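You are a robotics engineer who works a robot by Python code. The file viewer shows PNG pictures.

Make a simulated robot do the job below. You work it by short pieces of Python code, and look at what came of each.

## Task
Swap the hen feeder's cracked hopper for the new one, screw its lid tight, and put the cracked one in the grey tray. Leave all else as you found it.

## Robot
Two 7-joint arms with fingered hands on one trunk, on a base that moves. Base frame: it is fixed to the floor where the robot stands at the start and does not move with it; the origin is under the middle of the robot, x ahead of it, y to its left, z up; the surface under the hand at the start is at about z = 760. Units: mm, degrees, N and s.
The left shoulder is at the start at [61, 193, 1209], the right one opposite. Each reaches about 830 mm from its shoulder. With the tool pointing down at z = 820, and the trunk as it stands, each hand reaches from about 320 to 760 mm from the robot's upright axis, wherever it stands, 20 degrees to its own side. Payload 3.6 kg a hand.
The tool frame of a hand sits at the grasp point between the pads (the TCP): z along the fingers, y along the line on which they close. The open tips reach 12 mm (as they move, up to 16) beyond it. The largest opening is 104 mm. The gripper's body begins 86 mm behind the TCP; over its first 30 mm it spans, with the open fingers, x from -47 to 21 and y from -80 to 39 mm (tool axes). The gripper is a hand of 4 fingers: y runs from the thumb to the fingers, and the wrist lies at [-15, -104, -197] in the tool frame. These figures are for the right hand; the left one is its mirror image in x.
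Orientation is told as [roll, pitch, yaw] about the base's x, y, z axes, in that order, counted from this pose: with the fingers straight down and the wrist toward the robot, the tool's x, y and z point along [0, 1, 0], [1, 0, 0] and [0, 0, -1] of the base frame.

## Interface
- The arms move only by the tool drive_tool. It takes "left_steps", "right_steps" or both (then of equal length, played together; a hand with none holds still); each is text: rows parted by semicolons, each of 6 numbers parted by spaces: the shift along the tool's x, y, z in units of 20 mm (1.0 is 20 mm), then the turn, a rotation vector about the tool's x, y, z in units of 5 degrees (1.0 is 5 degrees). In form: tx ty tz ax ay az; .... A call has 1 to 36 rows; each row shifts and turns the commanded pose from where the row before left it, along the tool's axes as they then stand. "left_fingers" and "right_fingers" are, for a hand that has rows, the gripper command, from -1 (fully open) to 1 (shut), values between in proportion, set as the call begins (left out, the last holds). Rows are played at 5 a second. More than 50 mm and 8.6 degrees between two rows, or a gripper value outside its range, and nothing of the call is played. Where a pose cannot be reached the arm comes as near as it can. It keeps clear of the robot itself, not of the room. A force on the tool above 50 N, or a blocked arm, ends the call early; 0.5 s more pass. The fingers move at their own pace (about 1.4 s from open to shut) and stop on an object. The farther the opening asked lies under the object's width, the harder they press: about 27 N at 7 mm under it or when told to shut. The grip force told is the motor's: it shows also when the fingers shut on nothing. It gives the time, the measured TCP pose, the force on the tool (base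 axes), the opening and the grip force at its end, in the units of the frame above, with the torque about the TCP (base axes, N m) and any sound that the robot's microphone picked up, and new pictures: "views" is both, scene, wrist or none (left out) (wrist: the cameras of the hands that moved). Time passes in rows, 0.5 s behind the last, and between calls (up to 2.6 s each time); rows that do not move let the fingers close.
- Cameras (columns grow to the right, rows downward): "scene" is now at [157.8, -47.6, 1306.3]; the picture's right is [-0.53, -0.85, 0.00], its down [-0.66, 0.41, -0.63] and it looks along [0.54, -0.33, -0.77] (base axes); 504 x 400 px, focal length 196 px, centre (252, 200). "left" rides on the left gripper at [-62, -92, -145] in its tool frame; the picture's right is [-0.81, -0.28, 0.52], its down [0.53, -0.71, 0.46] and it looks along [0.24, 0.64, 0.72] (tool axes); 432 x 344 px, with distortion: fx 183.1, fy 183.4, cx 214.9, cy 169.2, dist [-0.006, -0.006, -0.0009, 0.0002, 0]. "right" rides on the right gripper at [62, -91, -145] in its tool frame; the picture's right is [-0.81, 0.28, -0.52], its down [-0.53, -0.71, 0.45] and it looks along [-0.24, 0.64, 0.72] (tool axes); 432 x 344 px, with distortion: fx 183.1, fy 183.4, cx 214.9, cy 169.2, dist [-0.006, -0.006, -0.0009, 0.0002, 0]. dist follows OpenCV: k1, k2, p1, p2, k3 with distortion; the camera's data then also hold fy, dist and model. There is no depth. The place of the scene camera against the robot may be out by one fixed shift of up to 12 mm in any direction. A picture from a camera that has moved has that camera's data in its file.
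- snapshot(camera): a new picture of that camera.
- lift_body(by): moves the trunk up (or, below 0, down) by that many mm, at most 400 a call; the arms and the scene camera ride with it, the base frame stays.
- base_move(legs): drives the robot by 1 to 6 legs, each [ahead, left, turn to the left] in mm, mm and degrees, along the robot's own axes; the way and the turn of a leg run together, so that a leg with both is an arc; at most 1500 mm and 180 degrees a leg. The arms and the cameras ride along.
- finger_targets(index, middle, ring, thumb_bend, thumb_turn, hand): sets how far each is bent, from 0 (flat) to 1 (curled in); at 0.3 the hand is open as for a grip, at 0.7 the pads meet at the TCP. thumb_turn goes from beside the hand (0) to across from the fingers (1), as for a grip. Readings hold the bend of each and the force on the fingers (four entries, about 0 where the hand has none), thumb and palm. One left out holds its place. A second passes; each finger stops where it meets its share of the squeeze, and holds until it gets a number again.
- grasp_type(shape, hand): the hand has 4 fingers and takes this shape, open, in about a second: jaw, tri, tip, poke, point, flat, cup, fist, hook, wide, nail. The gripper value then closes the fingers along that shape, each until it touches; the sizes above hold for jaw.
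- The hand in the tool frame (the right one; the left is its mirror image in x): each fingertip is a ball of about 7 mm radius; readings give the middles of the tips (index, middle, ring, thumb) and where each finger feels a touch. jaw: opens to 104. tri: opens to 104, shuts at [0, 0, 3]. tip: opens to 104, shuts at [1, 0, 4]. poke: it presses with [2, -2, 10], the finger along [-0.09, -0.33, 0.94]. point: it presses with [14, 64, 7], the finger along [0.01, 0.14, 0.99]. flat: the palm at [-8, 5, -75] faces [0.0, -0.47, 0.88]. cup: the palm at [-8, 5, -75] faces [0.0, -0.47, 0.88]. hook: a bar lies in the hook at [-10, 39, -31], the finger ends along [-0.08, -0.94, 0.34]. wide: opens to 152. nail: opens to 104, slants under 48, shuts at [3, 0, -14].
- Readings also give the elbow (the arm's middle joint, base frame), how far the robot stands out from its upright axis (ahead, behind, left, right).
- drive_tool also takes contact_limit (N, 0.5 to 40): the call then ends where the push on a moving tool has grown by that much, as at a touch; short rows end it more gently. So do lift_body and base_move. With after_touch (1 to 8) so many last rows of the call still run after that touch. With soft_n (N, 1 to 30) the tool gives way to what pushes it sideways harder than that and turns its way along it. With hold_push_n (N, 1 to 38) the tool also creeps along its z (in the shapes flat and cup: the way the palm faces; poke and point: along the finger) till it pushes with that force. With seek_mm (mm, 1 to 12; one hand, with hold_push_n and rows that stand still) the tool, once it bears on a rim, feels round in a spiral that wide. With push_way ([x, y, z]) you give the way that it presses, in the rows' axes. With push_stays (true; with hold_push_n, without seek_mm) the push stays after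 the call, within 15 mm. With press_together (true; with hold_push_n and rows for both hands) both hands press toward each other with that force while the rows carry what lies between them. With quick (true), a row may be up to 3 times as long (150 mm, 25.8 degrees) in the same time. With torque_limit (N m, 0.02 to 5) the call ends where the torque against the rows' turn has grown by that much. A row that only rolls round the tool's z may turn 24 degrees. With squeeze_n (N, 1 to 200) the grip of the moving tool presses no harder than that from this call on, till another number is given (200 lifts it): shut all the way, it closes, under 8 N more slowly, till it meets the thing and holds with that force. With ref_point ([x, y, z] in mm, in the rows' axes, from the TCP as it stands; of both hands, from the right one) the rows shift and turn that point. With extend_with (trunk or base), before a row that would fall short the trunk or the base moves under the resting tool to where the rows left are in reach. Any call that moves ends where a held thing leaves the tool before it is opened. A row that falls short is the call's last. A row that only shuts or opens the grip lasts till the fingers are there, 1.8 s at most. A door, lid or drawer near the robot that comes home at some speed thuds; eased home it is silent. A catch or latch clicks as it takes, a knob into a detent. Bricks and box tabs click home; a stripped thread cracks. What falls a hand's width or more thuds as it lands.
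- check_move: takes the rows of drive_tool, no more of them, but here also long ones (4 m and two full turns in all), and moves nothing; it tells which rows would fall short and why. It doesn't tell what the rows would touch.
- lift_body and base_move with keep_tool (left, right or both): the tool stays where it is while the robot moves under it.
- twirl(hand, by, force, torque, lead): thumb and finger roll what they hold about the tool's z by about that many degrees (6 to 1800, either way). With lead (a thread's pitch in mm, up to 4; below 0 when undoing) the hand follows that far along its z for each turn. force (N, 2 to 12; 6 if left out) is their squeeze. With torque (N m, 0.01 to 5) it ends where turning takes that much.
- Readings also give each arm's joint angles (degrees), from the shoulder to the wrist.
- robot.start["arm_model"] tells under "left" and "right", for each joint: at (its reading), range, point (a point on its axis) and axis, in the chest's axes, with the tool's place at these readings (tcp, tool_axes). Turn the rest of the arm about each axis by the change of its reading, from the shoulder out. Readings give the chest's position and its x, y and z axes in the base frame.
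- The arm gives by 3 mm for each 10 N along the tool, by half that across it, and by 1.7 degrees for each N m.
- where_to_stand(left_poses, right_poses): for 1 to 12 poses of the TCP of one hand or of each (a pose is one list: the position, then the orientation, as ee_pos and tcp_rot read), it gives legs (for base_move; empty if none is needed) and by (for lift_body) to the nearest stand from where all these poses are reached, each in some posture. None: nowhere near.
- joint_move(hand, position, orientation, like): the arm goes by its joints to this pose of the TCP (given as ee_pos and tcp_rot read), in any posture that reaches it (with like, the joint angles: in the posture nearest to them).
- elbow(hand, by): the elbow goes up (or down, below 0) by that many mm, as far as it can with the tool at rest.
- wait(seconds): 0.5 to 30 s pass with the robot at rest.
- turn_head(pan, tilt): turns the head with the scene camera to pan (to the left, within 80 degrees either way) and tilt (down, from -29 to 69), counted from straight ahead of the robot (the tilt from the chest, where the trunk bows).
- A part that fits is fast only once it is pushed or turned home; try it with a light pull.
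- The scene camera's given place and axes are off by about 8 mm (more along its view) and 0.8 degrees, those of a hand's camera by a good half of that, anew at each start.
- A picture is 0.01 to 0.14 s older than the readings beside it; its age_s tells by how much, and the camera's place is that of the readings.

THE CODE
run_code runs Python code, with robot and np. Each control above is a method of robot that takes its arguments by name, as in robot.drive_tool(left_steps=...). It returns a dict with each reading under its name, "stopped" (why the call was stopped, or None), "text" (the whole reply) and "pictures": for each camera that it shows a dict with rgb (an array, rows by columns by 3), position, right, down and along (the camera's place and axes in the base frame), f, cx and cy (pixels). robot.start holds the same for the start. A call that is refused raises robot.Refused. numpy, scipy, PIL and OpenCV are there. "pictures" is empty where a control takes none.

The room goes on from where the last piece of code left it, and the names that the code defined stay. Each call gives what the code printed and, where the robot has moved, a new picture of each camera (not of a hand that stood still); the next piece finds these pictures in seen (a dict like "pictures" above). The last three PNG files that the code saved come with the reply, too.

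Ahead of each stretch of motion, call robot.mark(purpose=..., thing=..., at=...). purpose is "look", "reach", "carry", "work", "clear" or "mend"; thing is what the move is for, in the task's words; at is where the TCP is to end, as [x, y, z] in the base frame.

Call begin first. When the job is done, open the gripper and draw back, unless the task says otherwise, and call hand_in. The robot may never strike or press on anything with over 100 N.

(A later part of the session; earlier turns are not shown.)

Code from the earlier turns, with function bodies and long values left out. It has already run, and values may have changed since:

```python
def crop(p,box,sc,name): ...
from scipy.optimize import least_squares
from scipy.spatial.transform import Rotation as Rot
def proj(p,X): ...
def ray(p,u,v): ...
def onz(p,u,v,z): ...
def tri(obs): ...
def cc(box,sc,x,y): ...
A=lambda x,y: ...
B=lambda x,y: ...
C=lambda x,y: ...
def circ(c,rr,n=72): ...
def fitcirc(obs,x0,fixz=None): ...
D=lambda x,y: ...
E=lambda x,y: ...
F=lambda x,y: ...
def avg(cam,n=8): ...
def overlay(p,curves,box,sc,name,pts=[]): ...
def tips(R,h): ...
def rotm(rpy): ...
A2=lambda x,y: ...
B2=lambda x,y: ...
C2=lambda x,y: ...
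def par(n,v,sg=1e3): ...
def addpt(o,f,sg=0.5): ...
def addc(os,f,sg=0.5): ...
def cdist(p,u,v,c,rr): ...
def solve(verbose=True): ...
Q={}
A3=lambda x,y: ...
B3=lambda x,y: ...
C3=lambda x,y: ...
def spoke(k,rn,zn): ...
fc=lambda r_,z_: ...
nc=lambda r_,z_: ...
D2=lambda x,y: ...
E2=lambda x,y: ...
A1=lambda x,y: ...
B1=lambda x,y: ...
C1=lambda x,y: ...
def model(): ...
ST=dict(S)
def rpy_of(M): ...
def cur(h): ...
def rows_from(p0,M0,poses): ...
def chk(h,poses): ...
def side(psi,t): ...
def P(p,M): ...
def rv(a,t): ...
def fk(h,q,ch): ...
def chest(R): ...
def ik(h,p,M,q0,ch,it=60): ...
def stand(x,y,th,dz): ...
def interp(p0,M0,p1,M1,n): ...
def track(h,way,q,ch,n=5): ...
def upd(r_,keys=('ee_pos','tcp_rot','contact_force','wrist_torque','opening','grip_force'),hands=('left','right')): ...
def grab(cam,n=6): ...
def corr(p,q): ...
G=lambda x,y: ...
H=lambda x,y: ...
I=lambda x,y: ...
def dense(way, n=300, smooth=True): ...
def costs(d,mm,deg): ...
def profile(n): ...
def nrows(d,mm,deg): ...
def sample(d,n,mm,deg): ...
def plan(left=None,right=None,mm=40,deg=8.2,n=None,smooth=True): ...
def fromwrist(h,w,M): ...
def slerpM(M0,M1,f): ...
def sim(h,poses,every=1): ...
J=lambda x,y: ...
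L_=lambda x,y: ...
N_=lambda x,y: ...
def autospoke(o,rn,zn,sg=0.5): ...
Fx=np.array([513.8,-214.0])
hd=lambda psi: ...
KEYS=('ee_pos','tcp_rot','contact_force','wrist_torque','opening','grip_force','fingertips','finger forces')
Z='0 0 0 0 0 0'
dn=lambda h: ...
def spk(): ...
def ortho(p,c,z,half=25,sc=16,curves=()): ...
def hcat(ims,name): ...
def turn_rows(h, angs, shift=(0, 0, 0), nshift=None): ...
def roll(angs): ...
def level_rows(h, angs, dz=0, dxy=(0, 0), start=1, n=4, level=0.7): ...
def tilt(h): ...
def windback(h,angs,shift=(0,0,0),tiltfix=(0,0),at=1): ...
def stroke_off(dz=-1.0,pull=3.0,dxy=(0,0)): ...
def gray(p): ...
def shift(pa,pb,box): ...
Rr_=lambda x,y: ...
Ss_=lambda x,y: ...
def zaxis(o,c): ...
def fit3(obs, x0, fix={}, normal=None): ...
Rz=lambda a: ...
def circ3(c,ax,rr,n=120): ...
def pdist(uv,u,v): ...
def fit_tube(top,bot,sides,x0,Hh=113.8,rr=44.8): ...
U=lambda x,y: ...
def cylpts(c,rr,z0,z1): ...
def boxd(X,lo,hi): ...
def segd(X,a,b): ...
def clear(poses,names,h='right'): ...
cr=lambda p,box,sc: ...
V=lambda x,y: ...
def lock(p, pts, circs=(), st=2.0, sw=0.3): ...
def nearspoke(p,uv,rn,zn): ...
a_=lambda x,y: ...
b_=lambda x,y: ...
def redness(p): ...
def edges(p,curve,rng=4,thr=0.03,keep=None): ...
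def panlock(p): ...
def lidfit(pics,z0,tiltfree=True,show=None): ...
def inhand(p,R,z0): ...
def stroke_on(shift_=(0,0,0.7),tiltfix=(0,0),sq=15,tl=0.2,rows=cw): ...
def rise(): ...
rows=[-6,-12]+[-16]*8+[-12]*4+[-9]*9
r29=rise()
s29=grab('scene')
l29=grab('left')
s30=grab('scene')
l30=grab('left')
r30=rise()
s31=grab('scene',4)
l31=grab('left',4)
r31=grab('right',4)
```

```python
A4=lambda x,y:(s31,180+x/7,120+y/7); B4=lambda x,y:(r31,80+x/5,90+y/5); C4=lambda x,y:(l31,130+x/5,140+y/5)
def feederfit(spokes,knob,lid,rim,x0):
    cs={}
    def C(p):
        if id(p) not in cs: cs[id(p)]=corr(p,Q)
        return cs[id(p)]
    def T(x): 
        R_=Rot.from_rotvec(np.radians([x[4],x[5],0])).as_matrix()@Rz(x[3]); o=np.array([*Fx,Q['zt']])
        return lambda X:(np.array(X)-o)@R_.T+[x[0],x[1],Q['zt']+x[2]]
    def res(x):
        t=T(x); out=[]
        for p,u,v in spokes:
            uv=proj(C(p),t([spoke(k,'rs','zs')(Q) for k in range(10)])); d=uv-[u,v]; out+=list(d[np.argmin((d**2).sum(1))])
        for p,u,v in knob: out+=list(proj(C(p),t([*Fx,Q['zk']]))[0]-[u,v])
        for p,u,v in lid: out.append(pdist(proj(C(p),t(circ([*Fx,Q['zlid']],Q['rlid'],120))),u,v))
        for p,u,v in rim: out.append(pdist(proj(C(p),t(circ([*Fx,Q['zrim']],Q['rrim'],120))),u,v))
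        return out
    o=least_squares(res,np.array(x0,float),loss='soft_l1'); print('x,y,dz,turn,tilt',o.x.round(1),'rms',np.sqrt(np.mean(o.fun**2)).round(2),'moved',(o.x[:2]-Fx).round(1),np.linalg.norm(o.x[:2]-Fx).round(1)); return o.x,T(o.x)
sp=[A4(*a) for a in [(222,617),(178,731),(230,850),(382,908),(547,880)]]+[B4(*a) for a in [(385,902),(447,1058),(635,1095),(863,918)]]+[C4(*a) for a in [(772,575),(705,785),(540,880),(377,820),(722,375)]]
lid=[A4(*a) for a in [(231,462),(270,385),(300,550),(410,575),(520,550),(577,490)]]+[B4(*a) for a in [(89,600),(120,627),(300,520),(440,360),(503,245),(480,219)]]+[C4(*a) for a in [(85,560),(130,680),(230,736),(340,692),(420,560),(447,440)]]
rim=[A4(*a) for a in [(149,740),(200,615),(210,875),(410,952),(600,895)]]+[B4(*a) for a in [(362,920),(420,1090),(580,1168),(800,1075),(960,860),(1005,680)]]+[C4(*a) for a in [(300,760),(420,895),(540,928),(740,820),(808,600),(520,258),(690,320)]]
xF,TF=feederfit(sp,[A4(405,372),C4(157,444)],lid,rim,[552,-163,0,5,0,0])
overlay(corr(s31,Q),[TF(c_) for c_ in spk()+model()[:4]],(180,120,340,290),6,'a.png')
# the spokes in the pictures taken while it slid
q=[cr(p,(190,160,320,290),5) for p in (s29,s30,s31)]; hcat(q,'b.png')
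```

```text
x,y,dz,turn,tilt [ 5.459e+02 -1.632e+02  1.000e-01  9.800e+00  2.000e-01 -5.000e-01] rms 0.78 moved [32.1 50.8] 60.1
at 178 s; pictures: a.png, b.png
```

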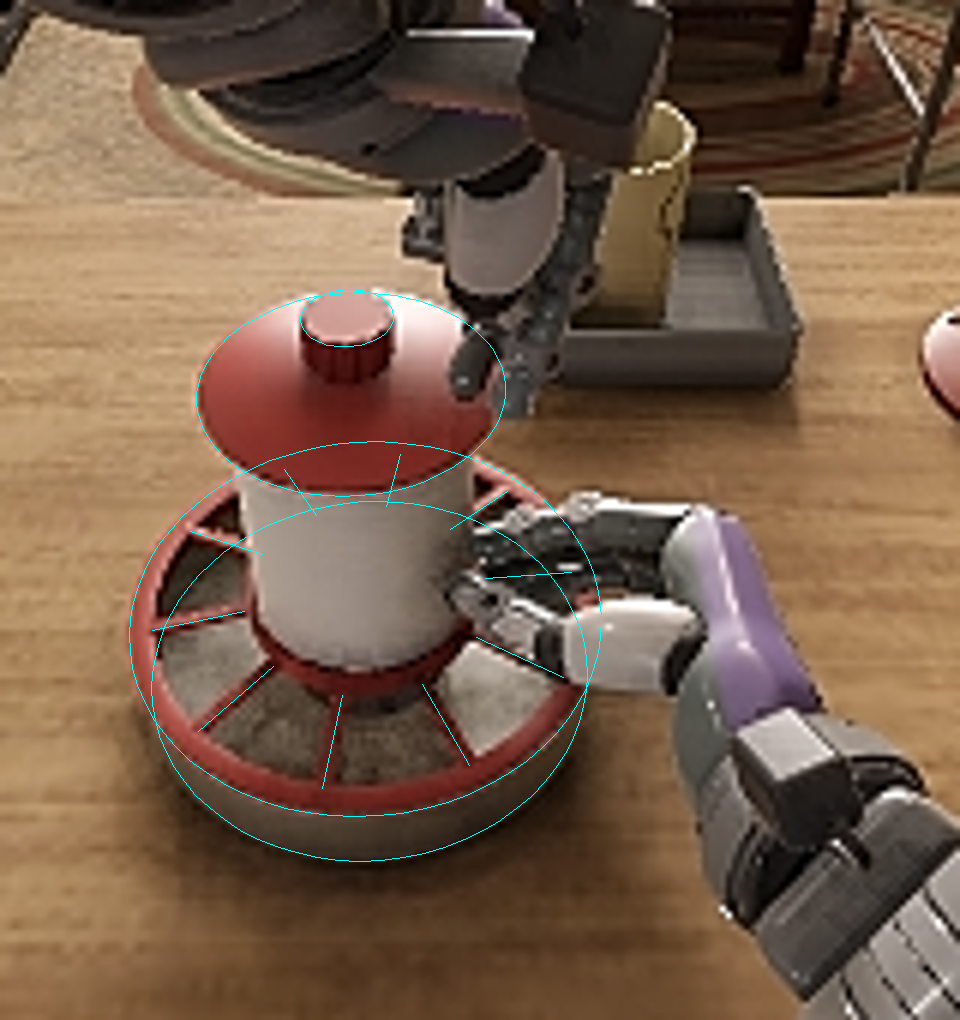

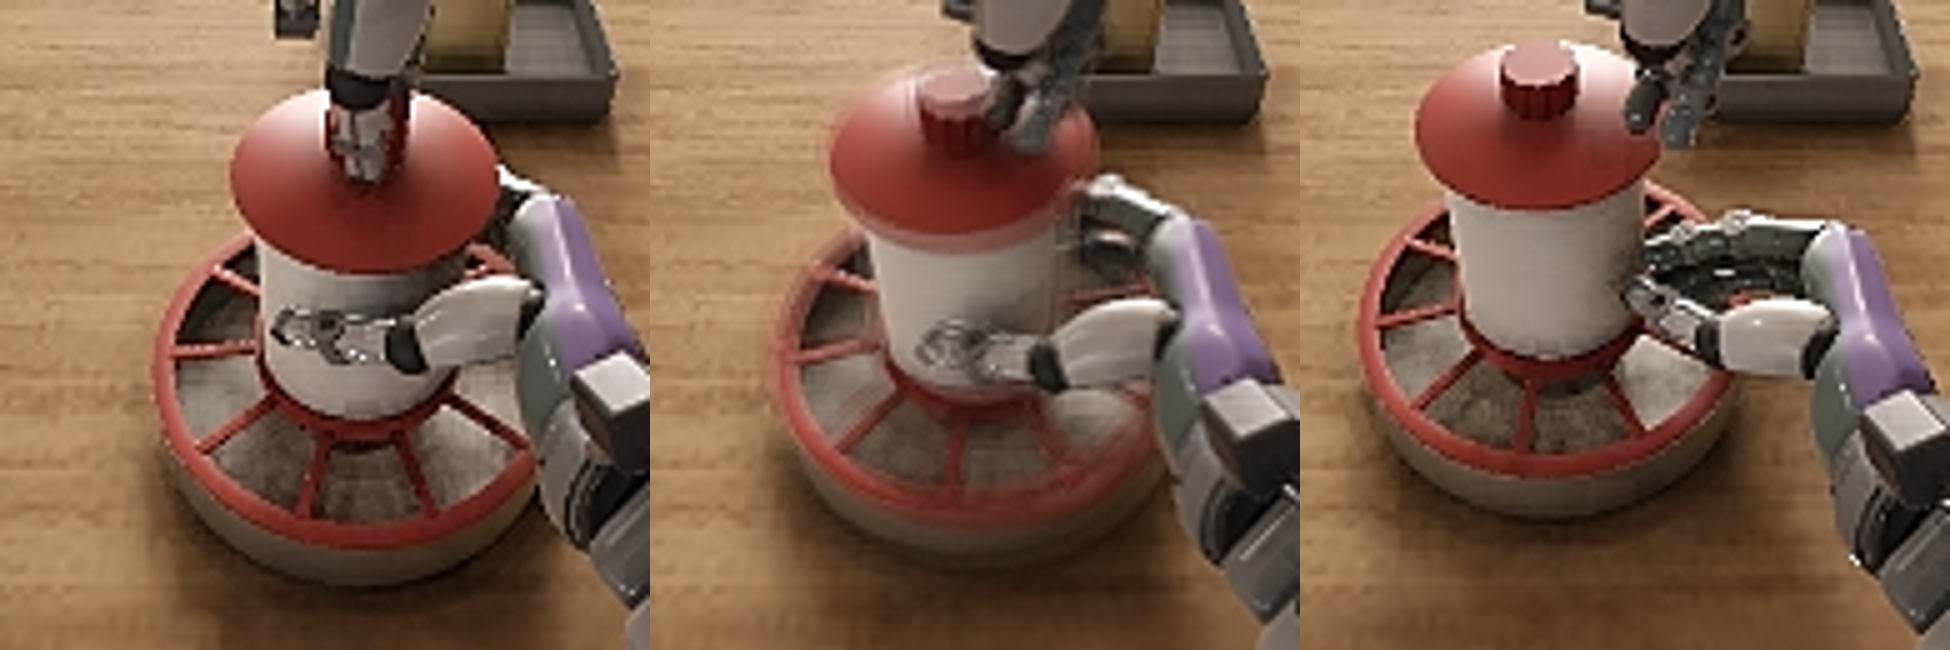

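```python
robot.mark(purpose='mend',thing='free both hands from the feeder that slid',at=[508,-221,1000])
p,M=cur('left'); pr,Mr=cur('right')
Lp=[(p+[-1.0*k,-0.5*k,dz],Rz(a)@M) for k,(dz,a) in enumerate([(8,0),(22,4),(36,11),(46,19),(52,27),(55,35),(56,41),(56,43.5)])]
Rp=[(pr+np.array([-1.5,-2.5,7])*f,Mr) for f in (0.3,0.7,1,1,1,1,1,1)]
r_=upd(robot.drive_tool(left_steps=rows_from(p,M,Lp),right_steps=rows_from(pr,Mr,Rp),right_fingers=-1),keys=KEYS+('bend',))
r_=upd(robot.grasp_type(shape='wide',hand='left'),keys=KEYS+('bend',))
s32=grab('scene',4); l32=grab('left',4); r32=grab('right',4)
overlay(corr(s32,Q),[TF(c_) for c_ in spk()+model()[:4]],(170,100,350,290),6,'a.png',tips(ST,'left')+tips(ST,'right'))
overlay(corr(r32,Q),[TF(c_) for c_ in spk()+model()[:4]],(60,60,330,344),4,'b.png')
```

```text
t 180.1 stopped: None
  left {'ee_pos': [507.1, -220.6, 1005.1], 'tcp_rot': [0.0, 0.1, 11.0], 'contact_force': [-0.3, -0.1, 0.2], 'wrist_torque': [-0.04, -0.01, 0.02], 'opening': 0.3, 'grip_force': 26.6, 'fingertips': [[-5.6, -9.8, -1.2], [10.3, -9.3, -4.4], [24.4, -4.3, -66.1], [0.6, 20.7, -11.5]], 'finger forces': [0.1, 0.0, 0.0, 0.0, 0.0, 0.0], 'bend': [0.75, 0.76, 1.0, 0.86, 1.0]}
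  right {'ee_pos': [512.7, -213.2, 858.7], 'tcp_rot': [69.4, -1.3, -30.0], 'contact_force': [-0.7, 0.5, 0.0], 'wrist_torque': [0.01, 0.01, 0.0], 'opening': 103.0, 'grip_force': 0.1, 'fingertips': [[6.3, 55.1, 3.8], [-10.8, 58.8, 3.2], [-28.3, 60.4, 0.6], [-0.5, -59.6, 1.9]], 'finger forces': [0.0, 0.0, 0.1, 0.1, 0.0, 0.1], 'bend': [0.32, 0.3, 0.3, 0.33, 0.98]}
  | left joints allow a turn about the tool's z of: [180.0, -120.0]
  | right joints allow a turn about the tool's z of: [110.0, -320.0]
t 181.0 stopped: None
  left {'ee_pos': [506.9, -220.6, 1004.9], 'tcp_rot': [0.0, 0.1, 10.9], 'contact_force': [0.1, 0.3, 0.4], 'wrist_torque': [-0.04, 0.04, 0.01], 'opening': 145.4, 'grip_force': 0.0, 'fingertips': [[-7.1, 77.9, -11.3], [10.9, 78.0, -8.6], [28.4, 73.8, -10.7], [0.6, -80.0, -11.6]], 'finger forces': [0.0, 0.0, 0.0, 0.0, 0.0, 0.0], 'bend': [0.18, 0.19, 0.21, 0.0, 1.0]}
  right {'ee_pos': [512.7, -213.3, 858.7], 'tcp_rot': [69.4, -1.3, -30.0], 'contact_force': [-0.6, 0.7, -0.1], 'wrist_torque': [0.0, 0.0, 0.04], 'opening': 103.0, 'grip_force': 0.0, 'fingertips': [[6.3, 55.1, 3.8], [-10.8, 58.8, 3.2], [-28.3, 60.4, 0.6], [-0.5, -59.6, 1.9]], 'finger forces': [0.0, 0.1, 0.1, 0.0, 0.0, 0.0], 'bend': [0.32, 0.3, 0.3, 0.33, 0.98]}
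at 181 s; pictures: scene, right, left, a.png, b.png
```

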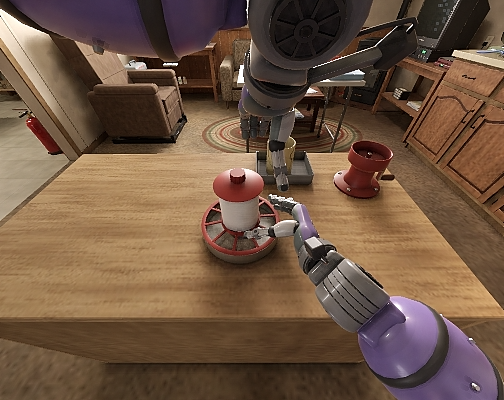

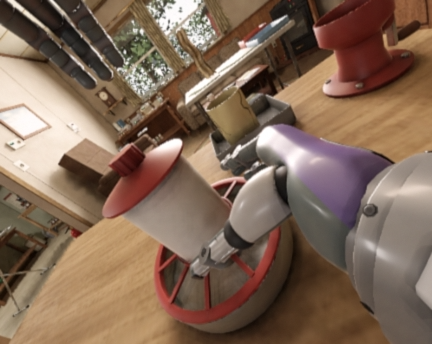

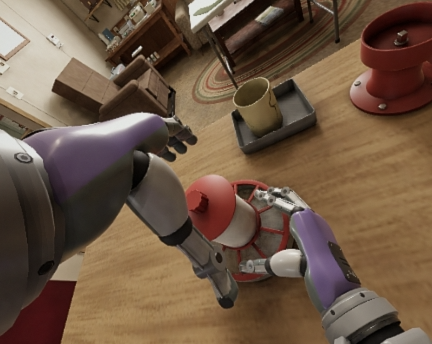

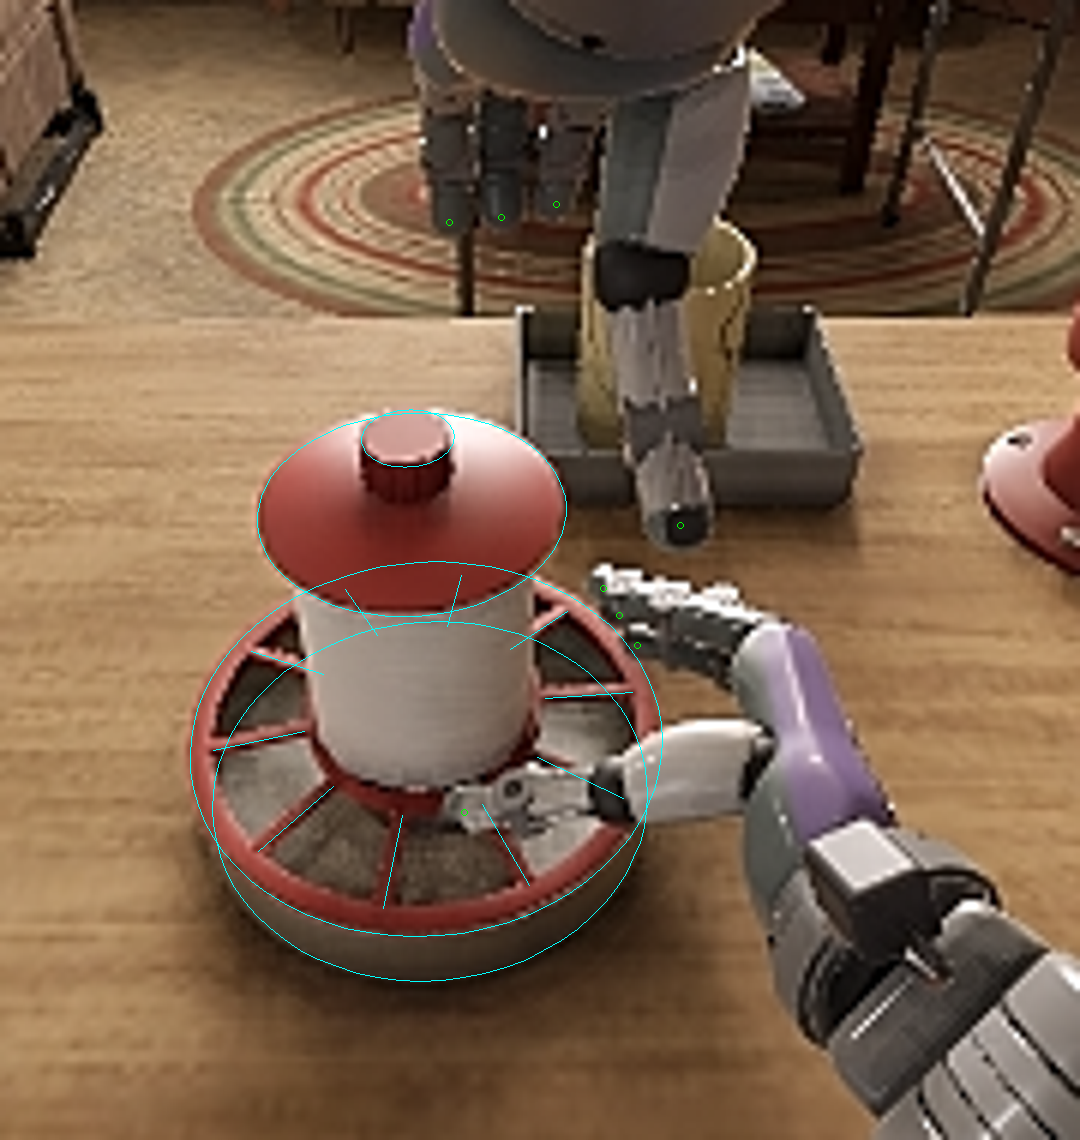

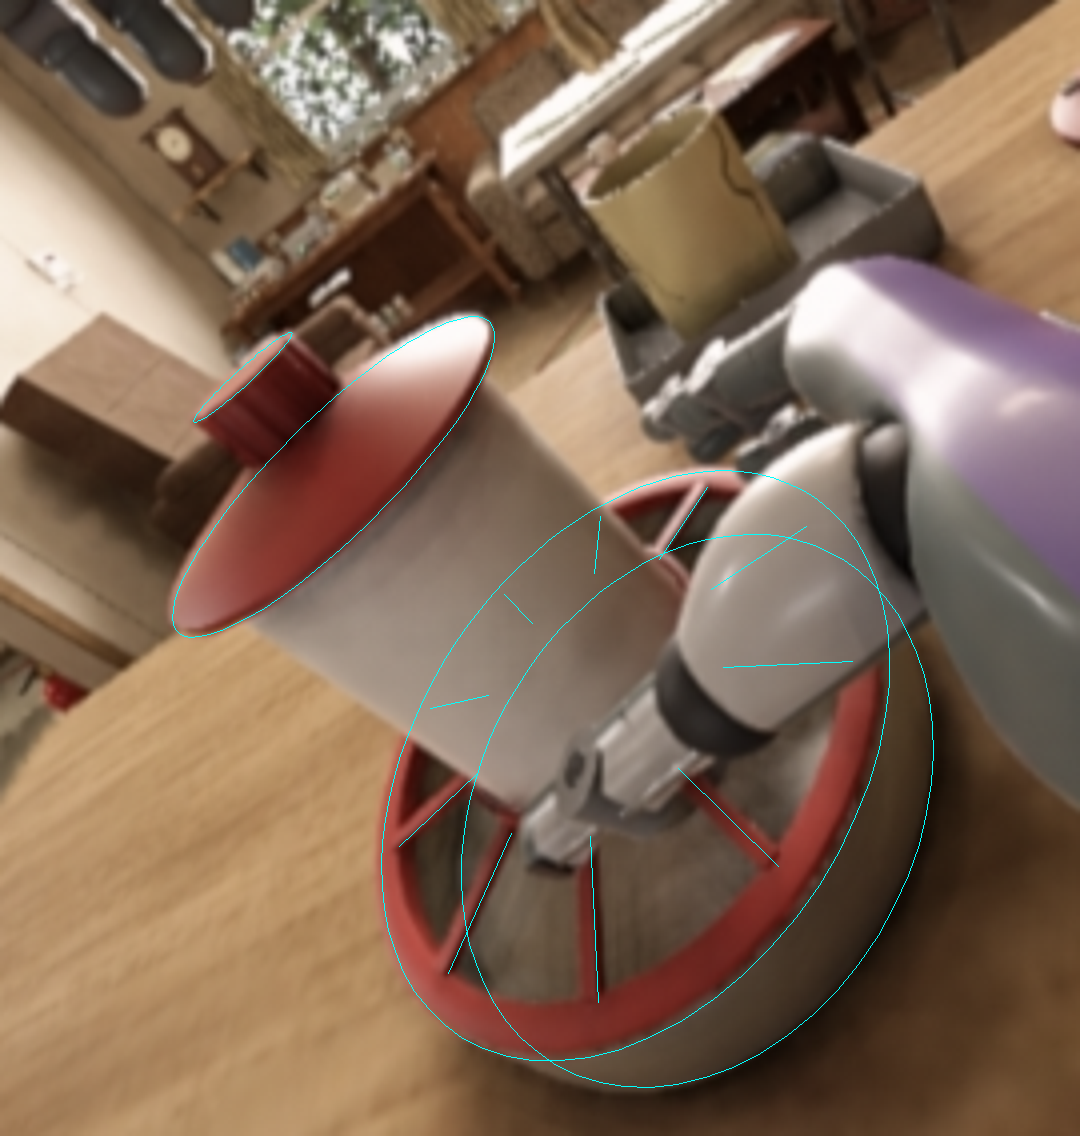

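```python
F2=np.array([545.9,-162.8]); M2=side(66,15); g2=np.array([*F2,865.])+8*hd(66)
robot.mark(purpose='mend',thing='grip the new hopper to put the feeder back',at=list(g2))
st,pp=plan(None,[(g2-45*hd(66)+[0,0,1],M2),(g2,M2)],mm=14,deg=4)
print(robot.check_move(**st)['text'])
r_=upd(robot.drive_tool(**st),keys=KEYS,hands=('right',))
if r_['stopped'] is None and np.linalg.norm(r_['right_contact_force'])<3:
    r_=upd(robot.drive_tool(right_steps=';'.join([Z]*5),right_fingers=1,squeeze_n=21),keys=KEYS+('touch',),hands=('right',))
s33=grab('scene',4); l33=grab('left',4); r33=grab('right',4)
overlay(corr(s33,Q),[TF(c_) for c_ in spk()+model()[:4]],(170,130,350,290),6,'a.png',tips(ST,'right'))
overlay(corr(l33,Q),[TF(c_) for c_ in model()[:3]],(160,150,340,320),6,'b.png',tips(ST,'right'))
```

```text
every row is in reach
right fingertips at the last pose, as now bent (base frame): [[602.0, -173.0, 871.0], [604.0, -178.0, 855.0], [602.0, -185.0, 839.0], [495.0, -129.0, 866.0]]
t 183.0 stopped: None
  right {'ee_pos': [550.1, -155.2, 867.3], 'tcp_rot': [74.8, 0.3, -23.9], 'contact_force': [1.1, -0.8, 0.2], 'wrist_torque': [0.05, 0.0, 0.04], 'opening': 103.0, 'grip_force': 0.0, 'fingertips': [[6.2, 57.1, 3.6], [-10.8, 58.8, 3.2], [-28.3, 60.4, 0.6], [-0.4, -59.2, 0.5]], 'finger forces': [0.0, 0.0, 0.0, 0.0, 0.0, 0.0]}
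  | right joints allow a turn about the tool's z of: [130.0, -320.0]
t 184.5 stopped: None
  right {'ee_pos': [550.2, -155.6, 867.6], 'tcp_rot': [74.6, 0.0, -24.2], 'contact_force': [0.9, -2.4, -0.3], 'wrist_torque': [-0.09, -0.09, -0.1], 'opening': 86.7, 'grip_force': 0.0, 'fingertips': [[6.2, 57.1, 3.6], [-11.2, 45.2, 4.1], [-28.1, 45.3, 0.3], [-0.2, -53.9, 1.9]], 'finger forces': [0.1, 0.0, 0.0, 0.0, 0.0, 0.0], 'touch': None}
  | right joints allow a turn about the tool's z of: [130.0, -320.0]
at 185 s; pictures: scene, right, left, a.png, b.png
```

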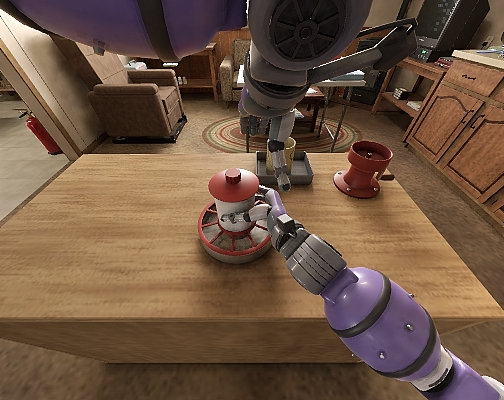

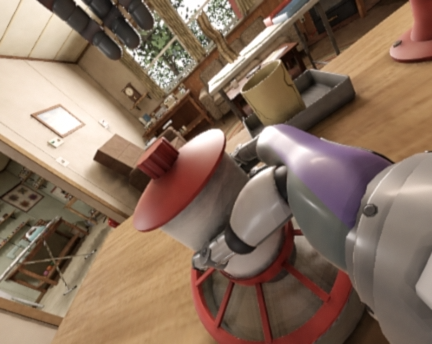

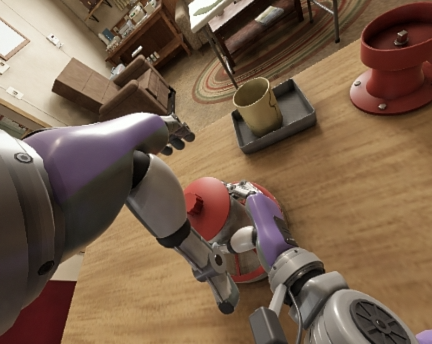

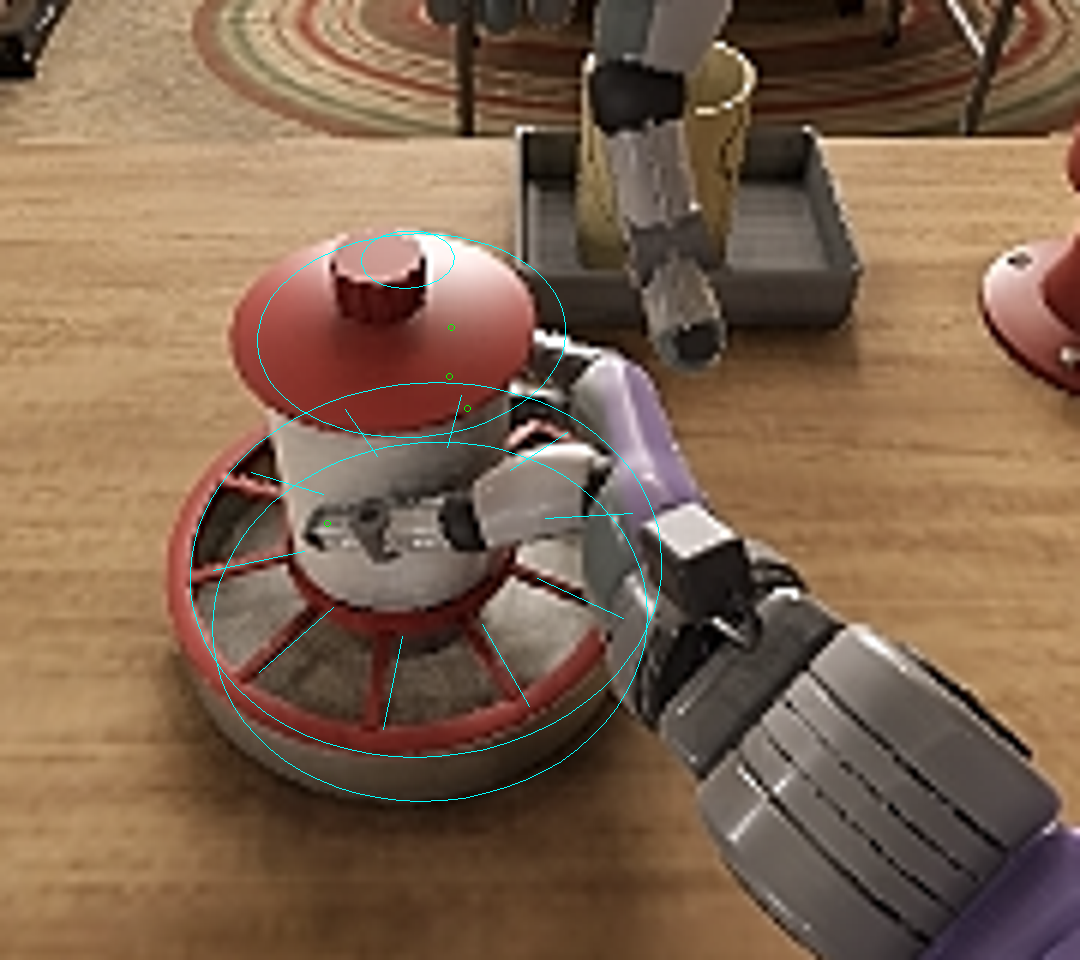

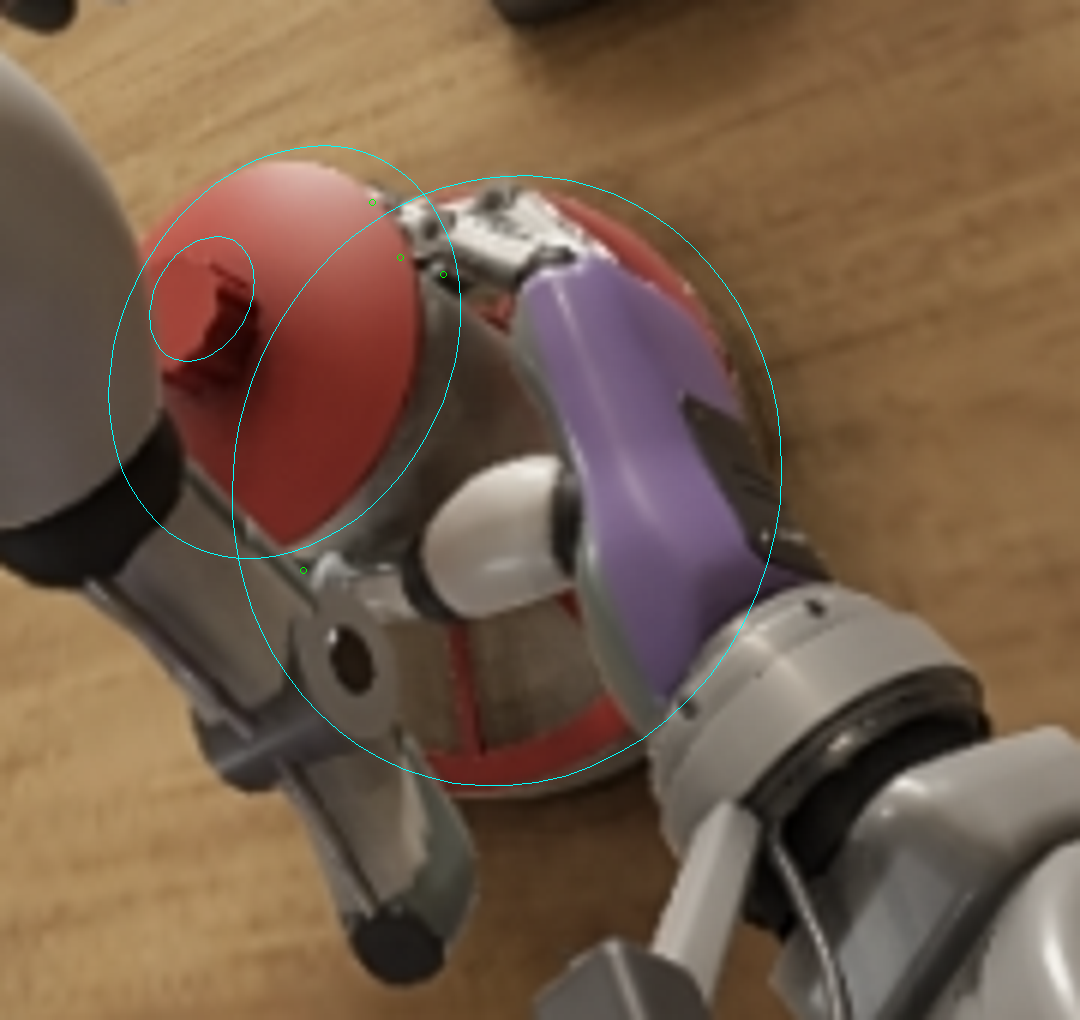

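```python
r_=upd(robot.wait(seconds=1.0),keys=KEYS+('touch','bend','shape'),hands=('right',))
s34=grab('scene',4); l34=grab('left',4); r34=grab('right',4)
hcat([cr(p,(120,110,320,310),4) for p in (r33,r34)],'a.png')
hcat([cr(p,(190,160,300,270),7) for p in (l33,l34)],'b.png')
```

```text
t 185.5 stopped: None
  right {'ee_pos': [549.8, -155.7, 867.6], 'tcp_rot': [74.5, -0.1, -24.3], 'contact_force': [0.1, -3.3, 0.2], 'wrist_torque': [-0.22, -0.28, -0.54], 'opening': 88.6, 'grip_force': 0.1, 'fingertips': [[6.2, 57.1, 3.6], [-10.5, 42.4, 3.8], [-27.0, 39.2, 0.1], [0.6, -57.2, 1.8]], 'finger forces': [0.0, 0.1, 0.2, 0.0, 0.5, 0.0], 'touch': [None, None, None, [1.1, -49.8, -1.4]], 'bend': [0.31, 0.44, 0.46, 0.34, 0.98], 'shape': 'jaw'}
at 186 s; pictures: scene, a.png, b.png
```

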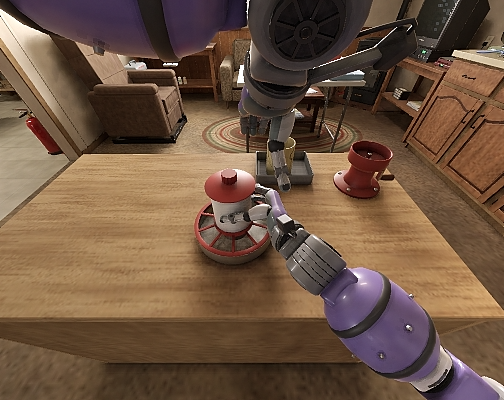

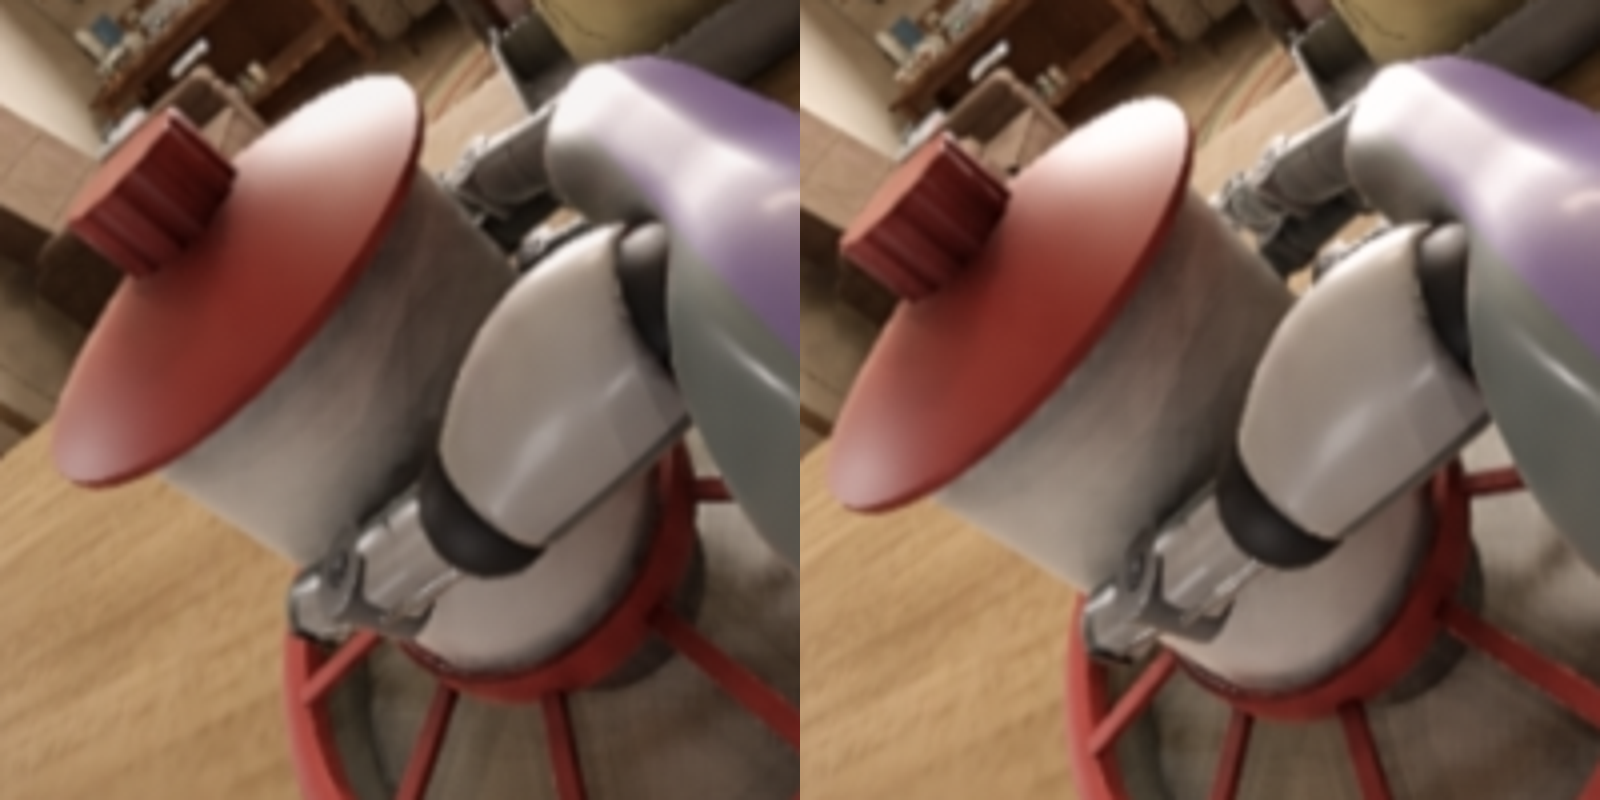

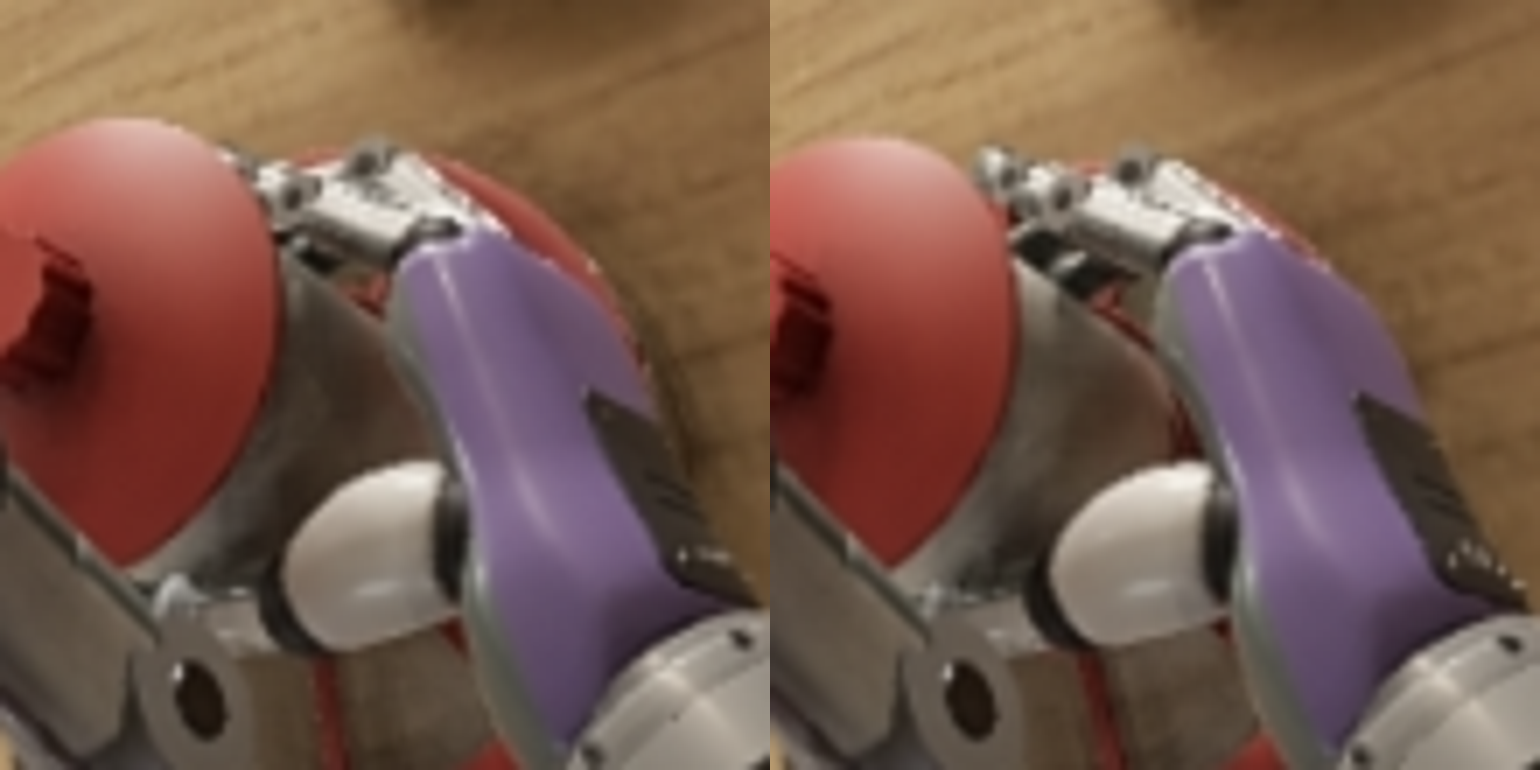

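```python
print(ST['text'])
crop(s34,(180,140,330,280),8,'a.png'); crop(l34,(170,160,330,344),6,'b.png')
```

```text
time_s: 185.5
left_ee_pos: [506.9, -220.9, 1005.0]
left_tcp_rot: [0.0, 0.1, 10.9]
left_contact_force: [0.1, 0.5, 0.2]
left_mean force: [0.1, 0.25, -0.21]
left_wrist_torque: [0.01, -0.01, 0.0]
left_opening: 151.8
left_grip_force: 0.1
left_shape: wide
left_bend: [0.14, 0.16, 0.13, 0.0, 1.0]
left_finger forces: [0.0, 0.0, 0.0, 0.0, 0.0, 0.1]
left_fingertips: [[-6.2, 82.8, -14.3], [11.0, 82.7, -12.2], [28.2, 83.9, -16.7], [0.3, -83.3, -15.0]]
left_joint angles: [152.1, 16.5, -104.0, 107.9, 79.2, -83.5, 102.1]
left_elbow: [351.9, 55.8, 1250.9]
right_ee_pos: [549.8, -155.7, 867.6]
right_tcp_rot: [74.5, -0.1, -24.3]
right_contact_force: [0.1, -3.3, 0.2]
right_mean force: [0.67, -2.47, 0.32]
right_wrist_torque: [-0.22, -0.28, -0.54]
right_opening: 88.6
right_grip_force: 0.1
right_shape: jaw
right_bend: [0.31, 0.44, 0.46, 0.34, 0.98]
right_finger forces: [0.0, 0.1, 0.2, 0.0, 0.5, 0.0]
right_fingertips: [[6.2, 57.1, 3.6], [-10.5, 42.4, 3.8], [-27.0, 39.2, 0.1], [0.6, -57.2, 1.8]]
right_touch: [-, -, -, [1.1, -49.8, -1.4]]
right_joint angles: [49.0, 23.3, -42.4, 115.5, -7.1, -39.4, 116.1]
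right_elbow: [187.3, -496.9, 829.7]
trunk travel left (down, up): [-337.0, 199.0]
robot x, y, heading: [-1.2, -202.4, -0.1]
stands out: [614.0, 276.0, 313.0, 370.0]
chest position: [63.7, -200.0, 1115.5]
chest axes: [[0.8452, 0.0001, -0.5345], [0.0, 1.0, 0.0002], [0.5345, -0.0002, 0.8452]]
head pan, tilt: [0.1, 45.0]
at 186 s; pictures: a.png, b.png
```

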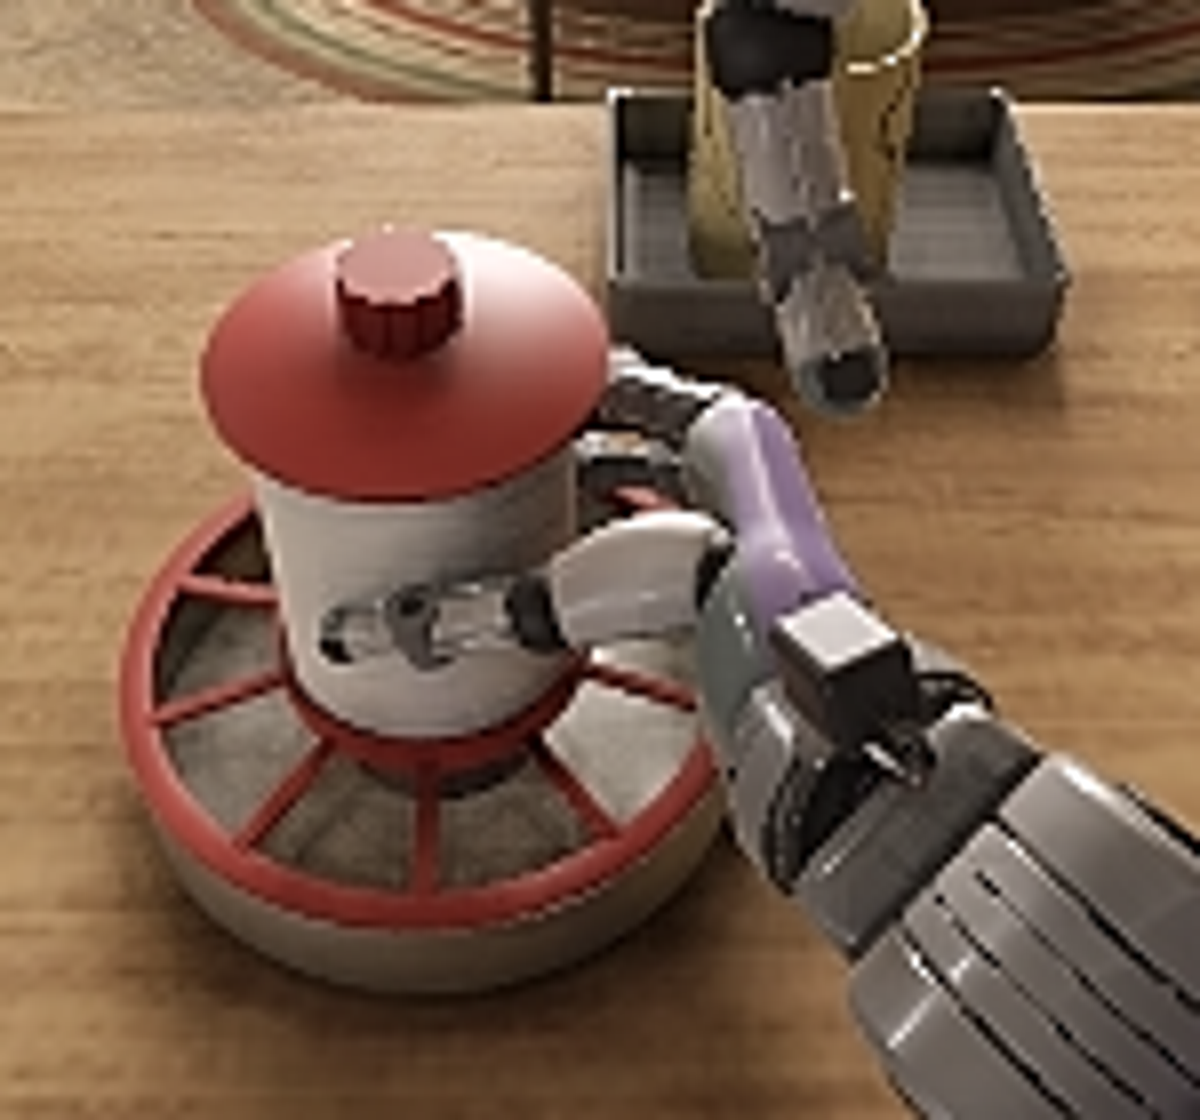

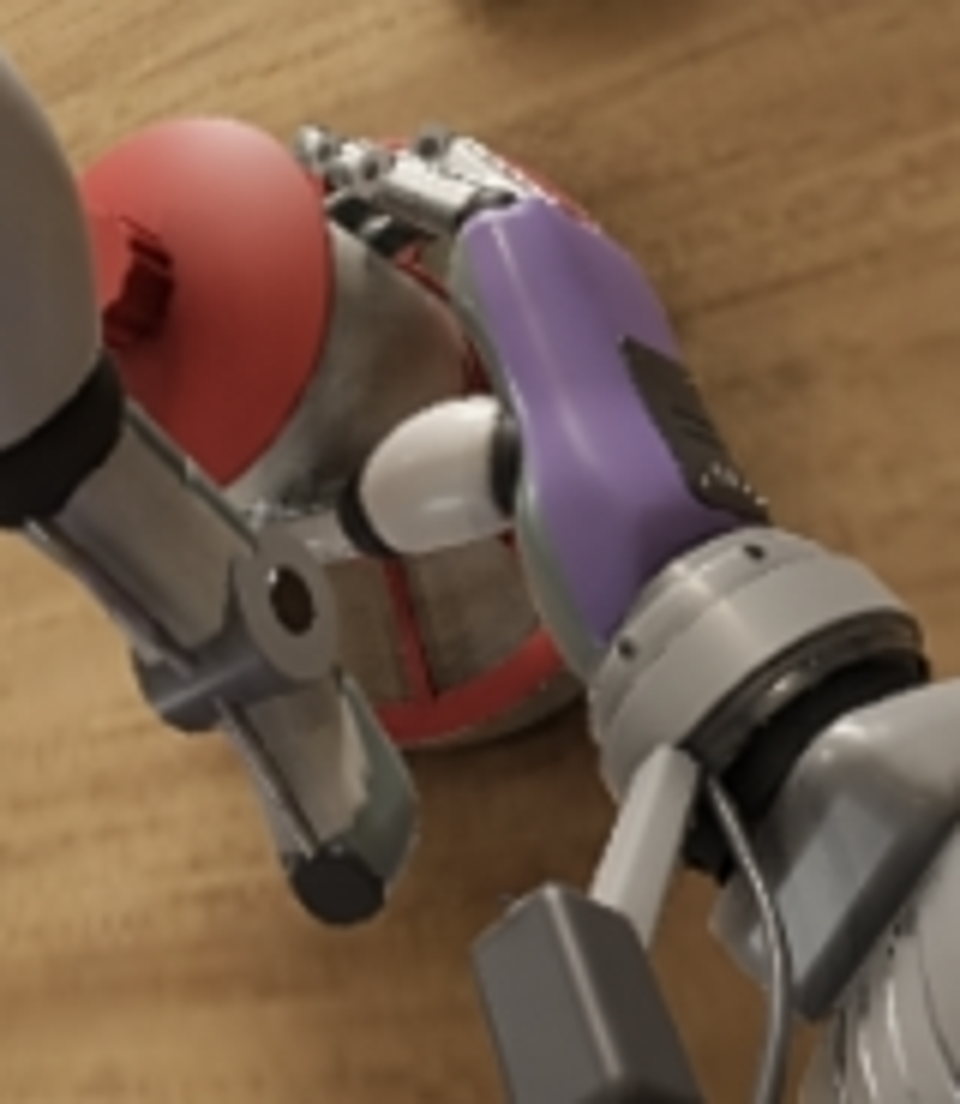

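```python
robot.mark(purpose='mend',thing='open the hand after a grip that did not form',at=list(cur('right')[0]))
r_=upd(robot.grasp_type(shape='jaw',hand='right'),keys=KEYS+('touch','bend','shape'),hands=('right',))
s35=grab('scene',4); l35=grab('left',4); r35=grab('right',4)
crop(s35,(180,140,330,280),8,'a.png'); crop(r35,(110,110,370,344),5,'b.png'); crop(l35,(170,160,330,320),6,'c.png')
```

```text
t 186.8 stopped: None
  right {'ee_pos': [548.7, -156.0, 866.1], 'tcp_rot': [74.9, 0.2, -23.9], 'contact_force': [-0.7, 0.5, 0.3], 'wrist_torque': [-0.05, -0.01, 0.03], 'opening': 101.6, 'grip_force': 0.0, 'fingertips': [[5.4, 59.5, 2.0], [-11.3, 58.3, 4.3], [-28.8, 58.3, 0.1], [0.5, -58.8, 1.4]], 'finger forces': [0.0, 0.0, 0.1, 0.0, 0.1, 0.1], 'touch': None, 'bend': [0.31, 0.3, 0.3, 0.3, 0.98], 'shape': 'jaw'}
at 187 s; pictures: scene, right, a.png, b.png, c.png
```

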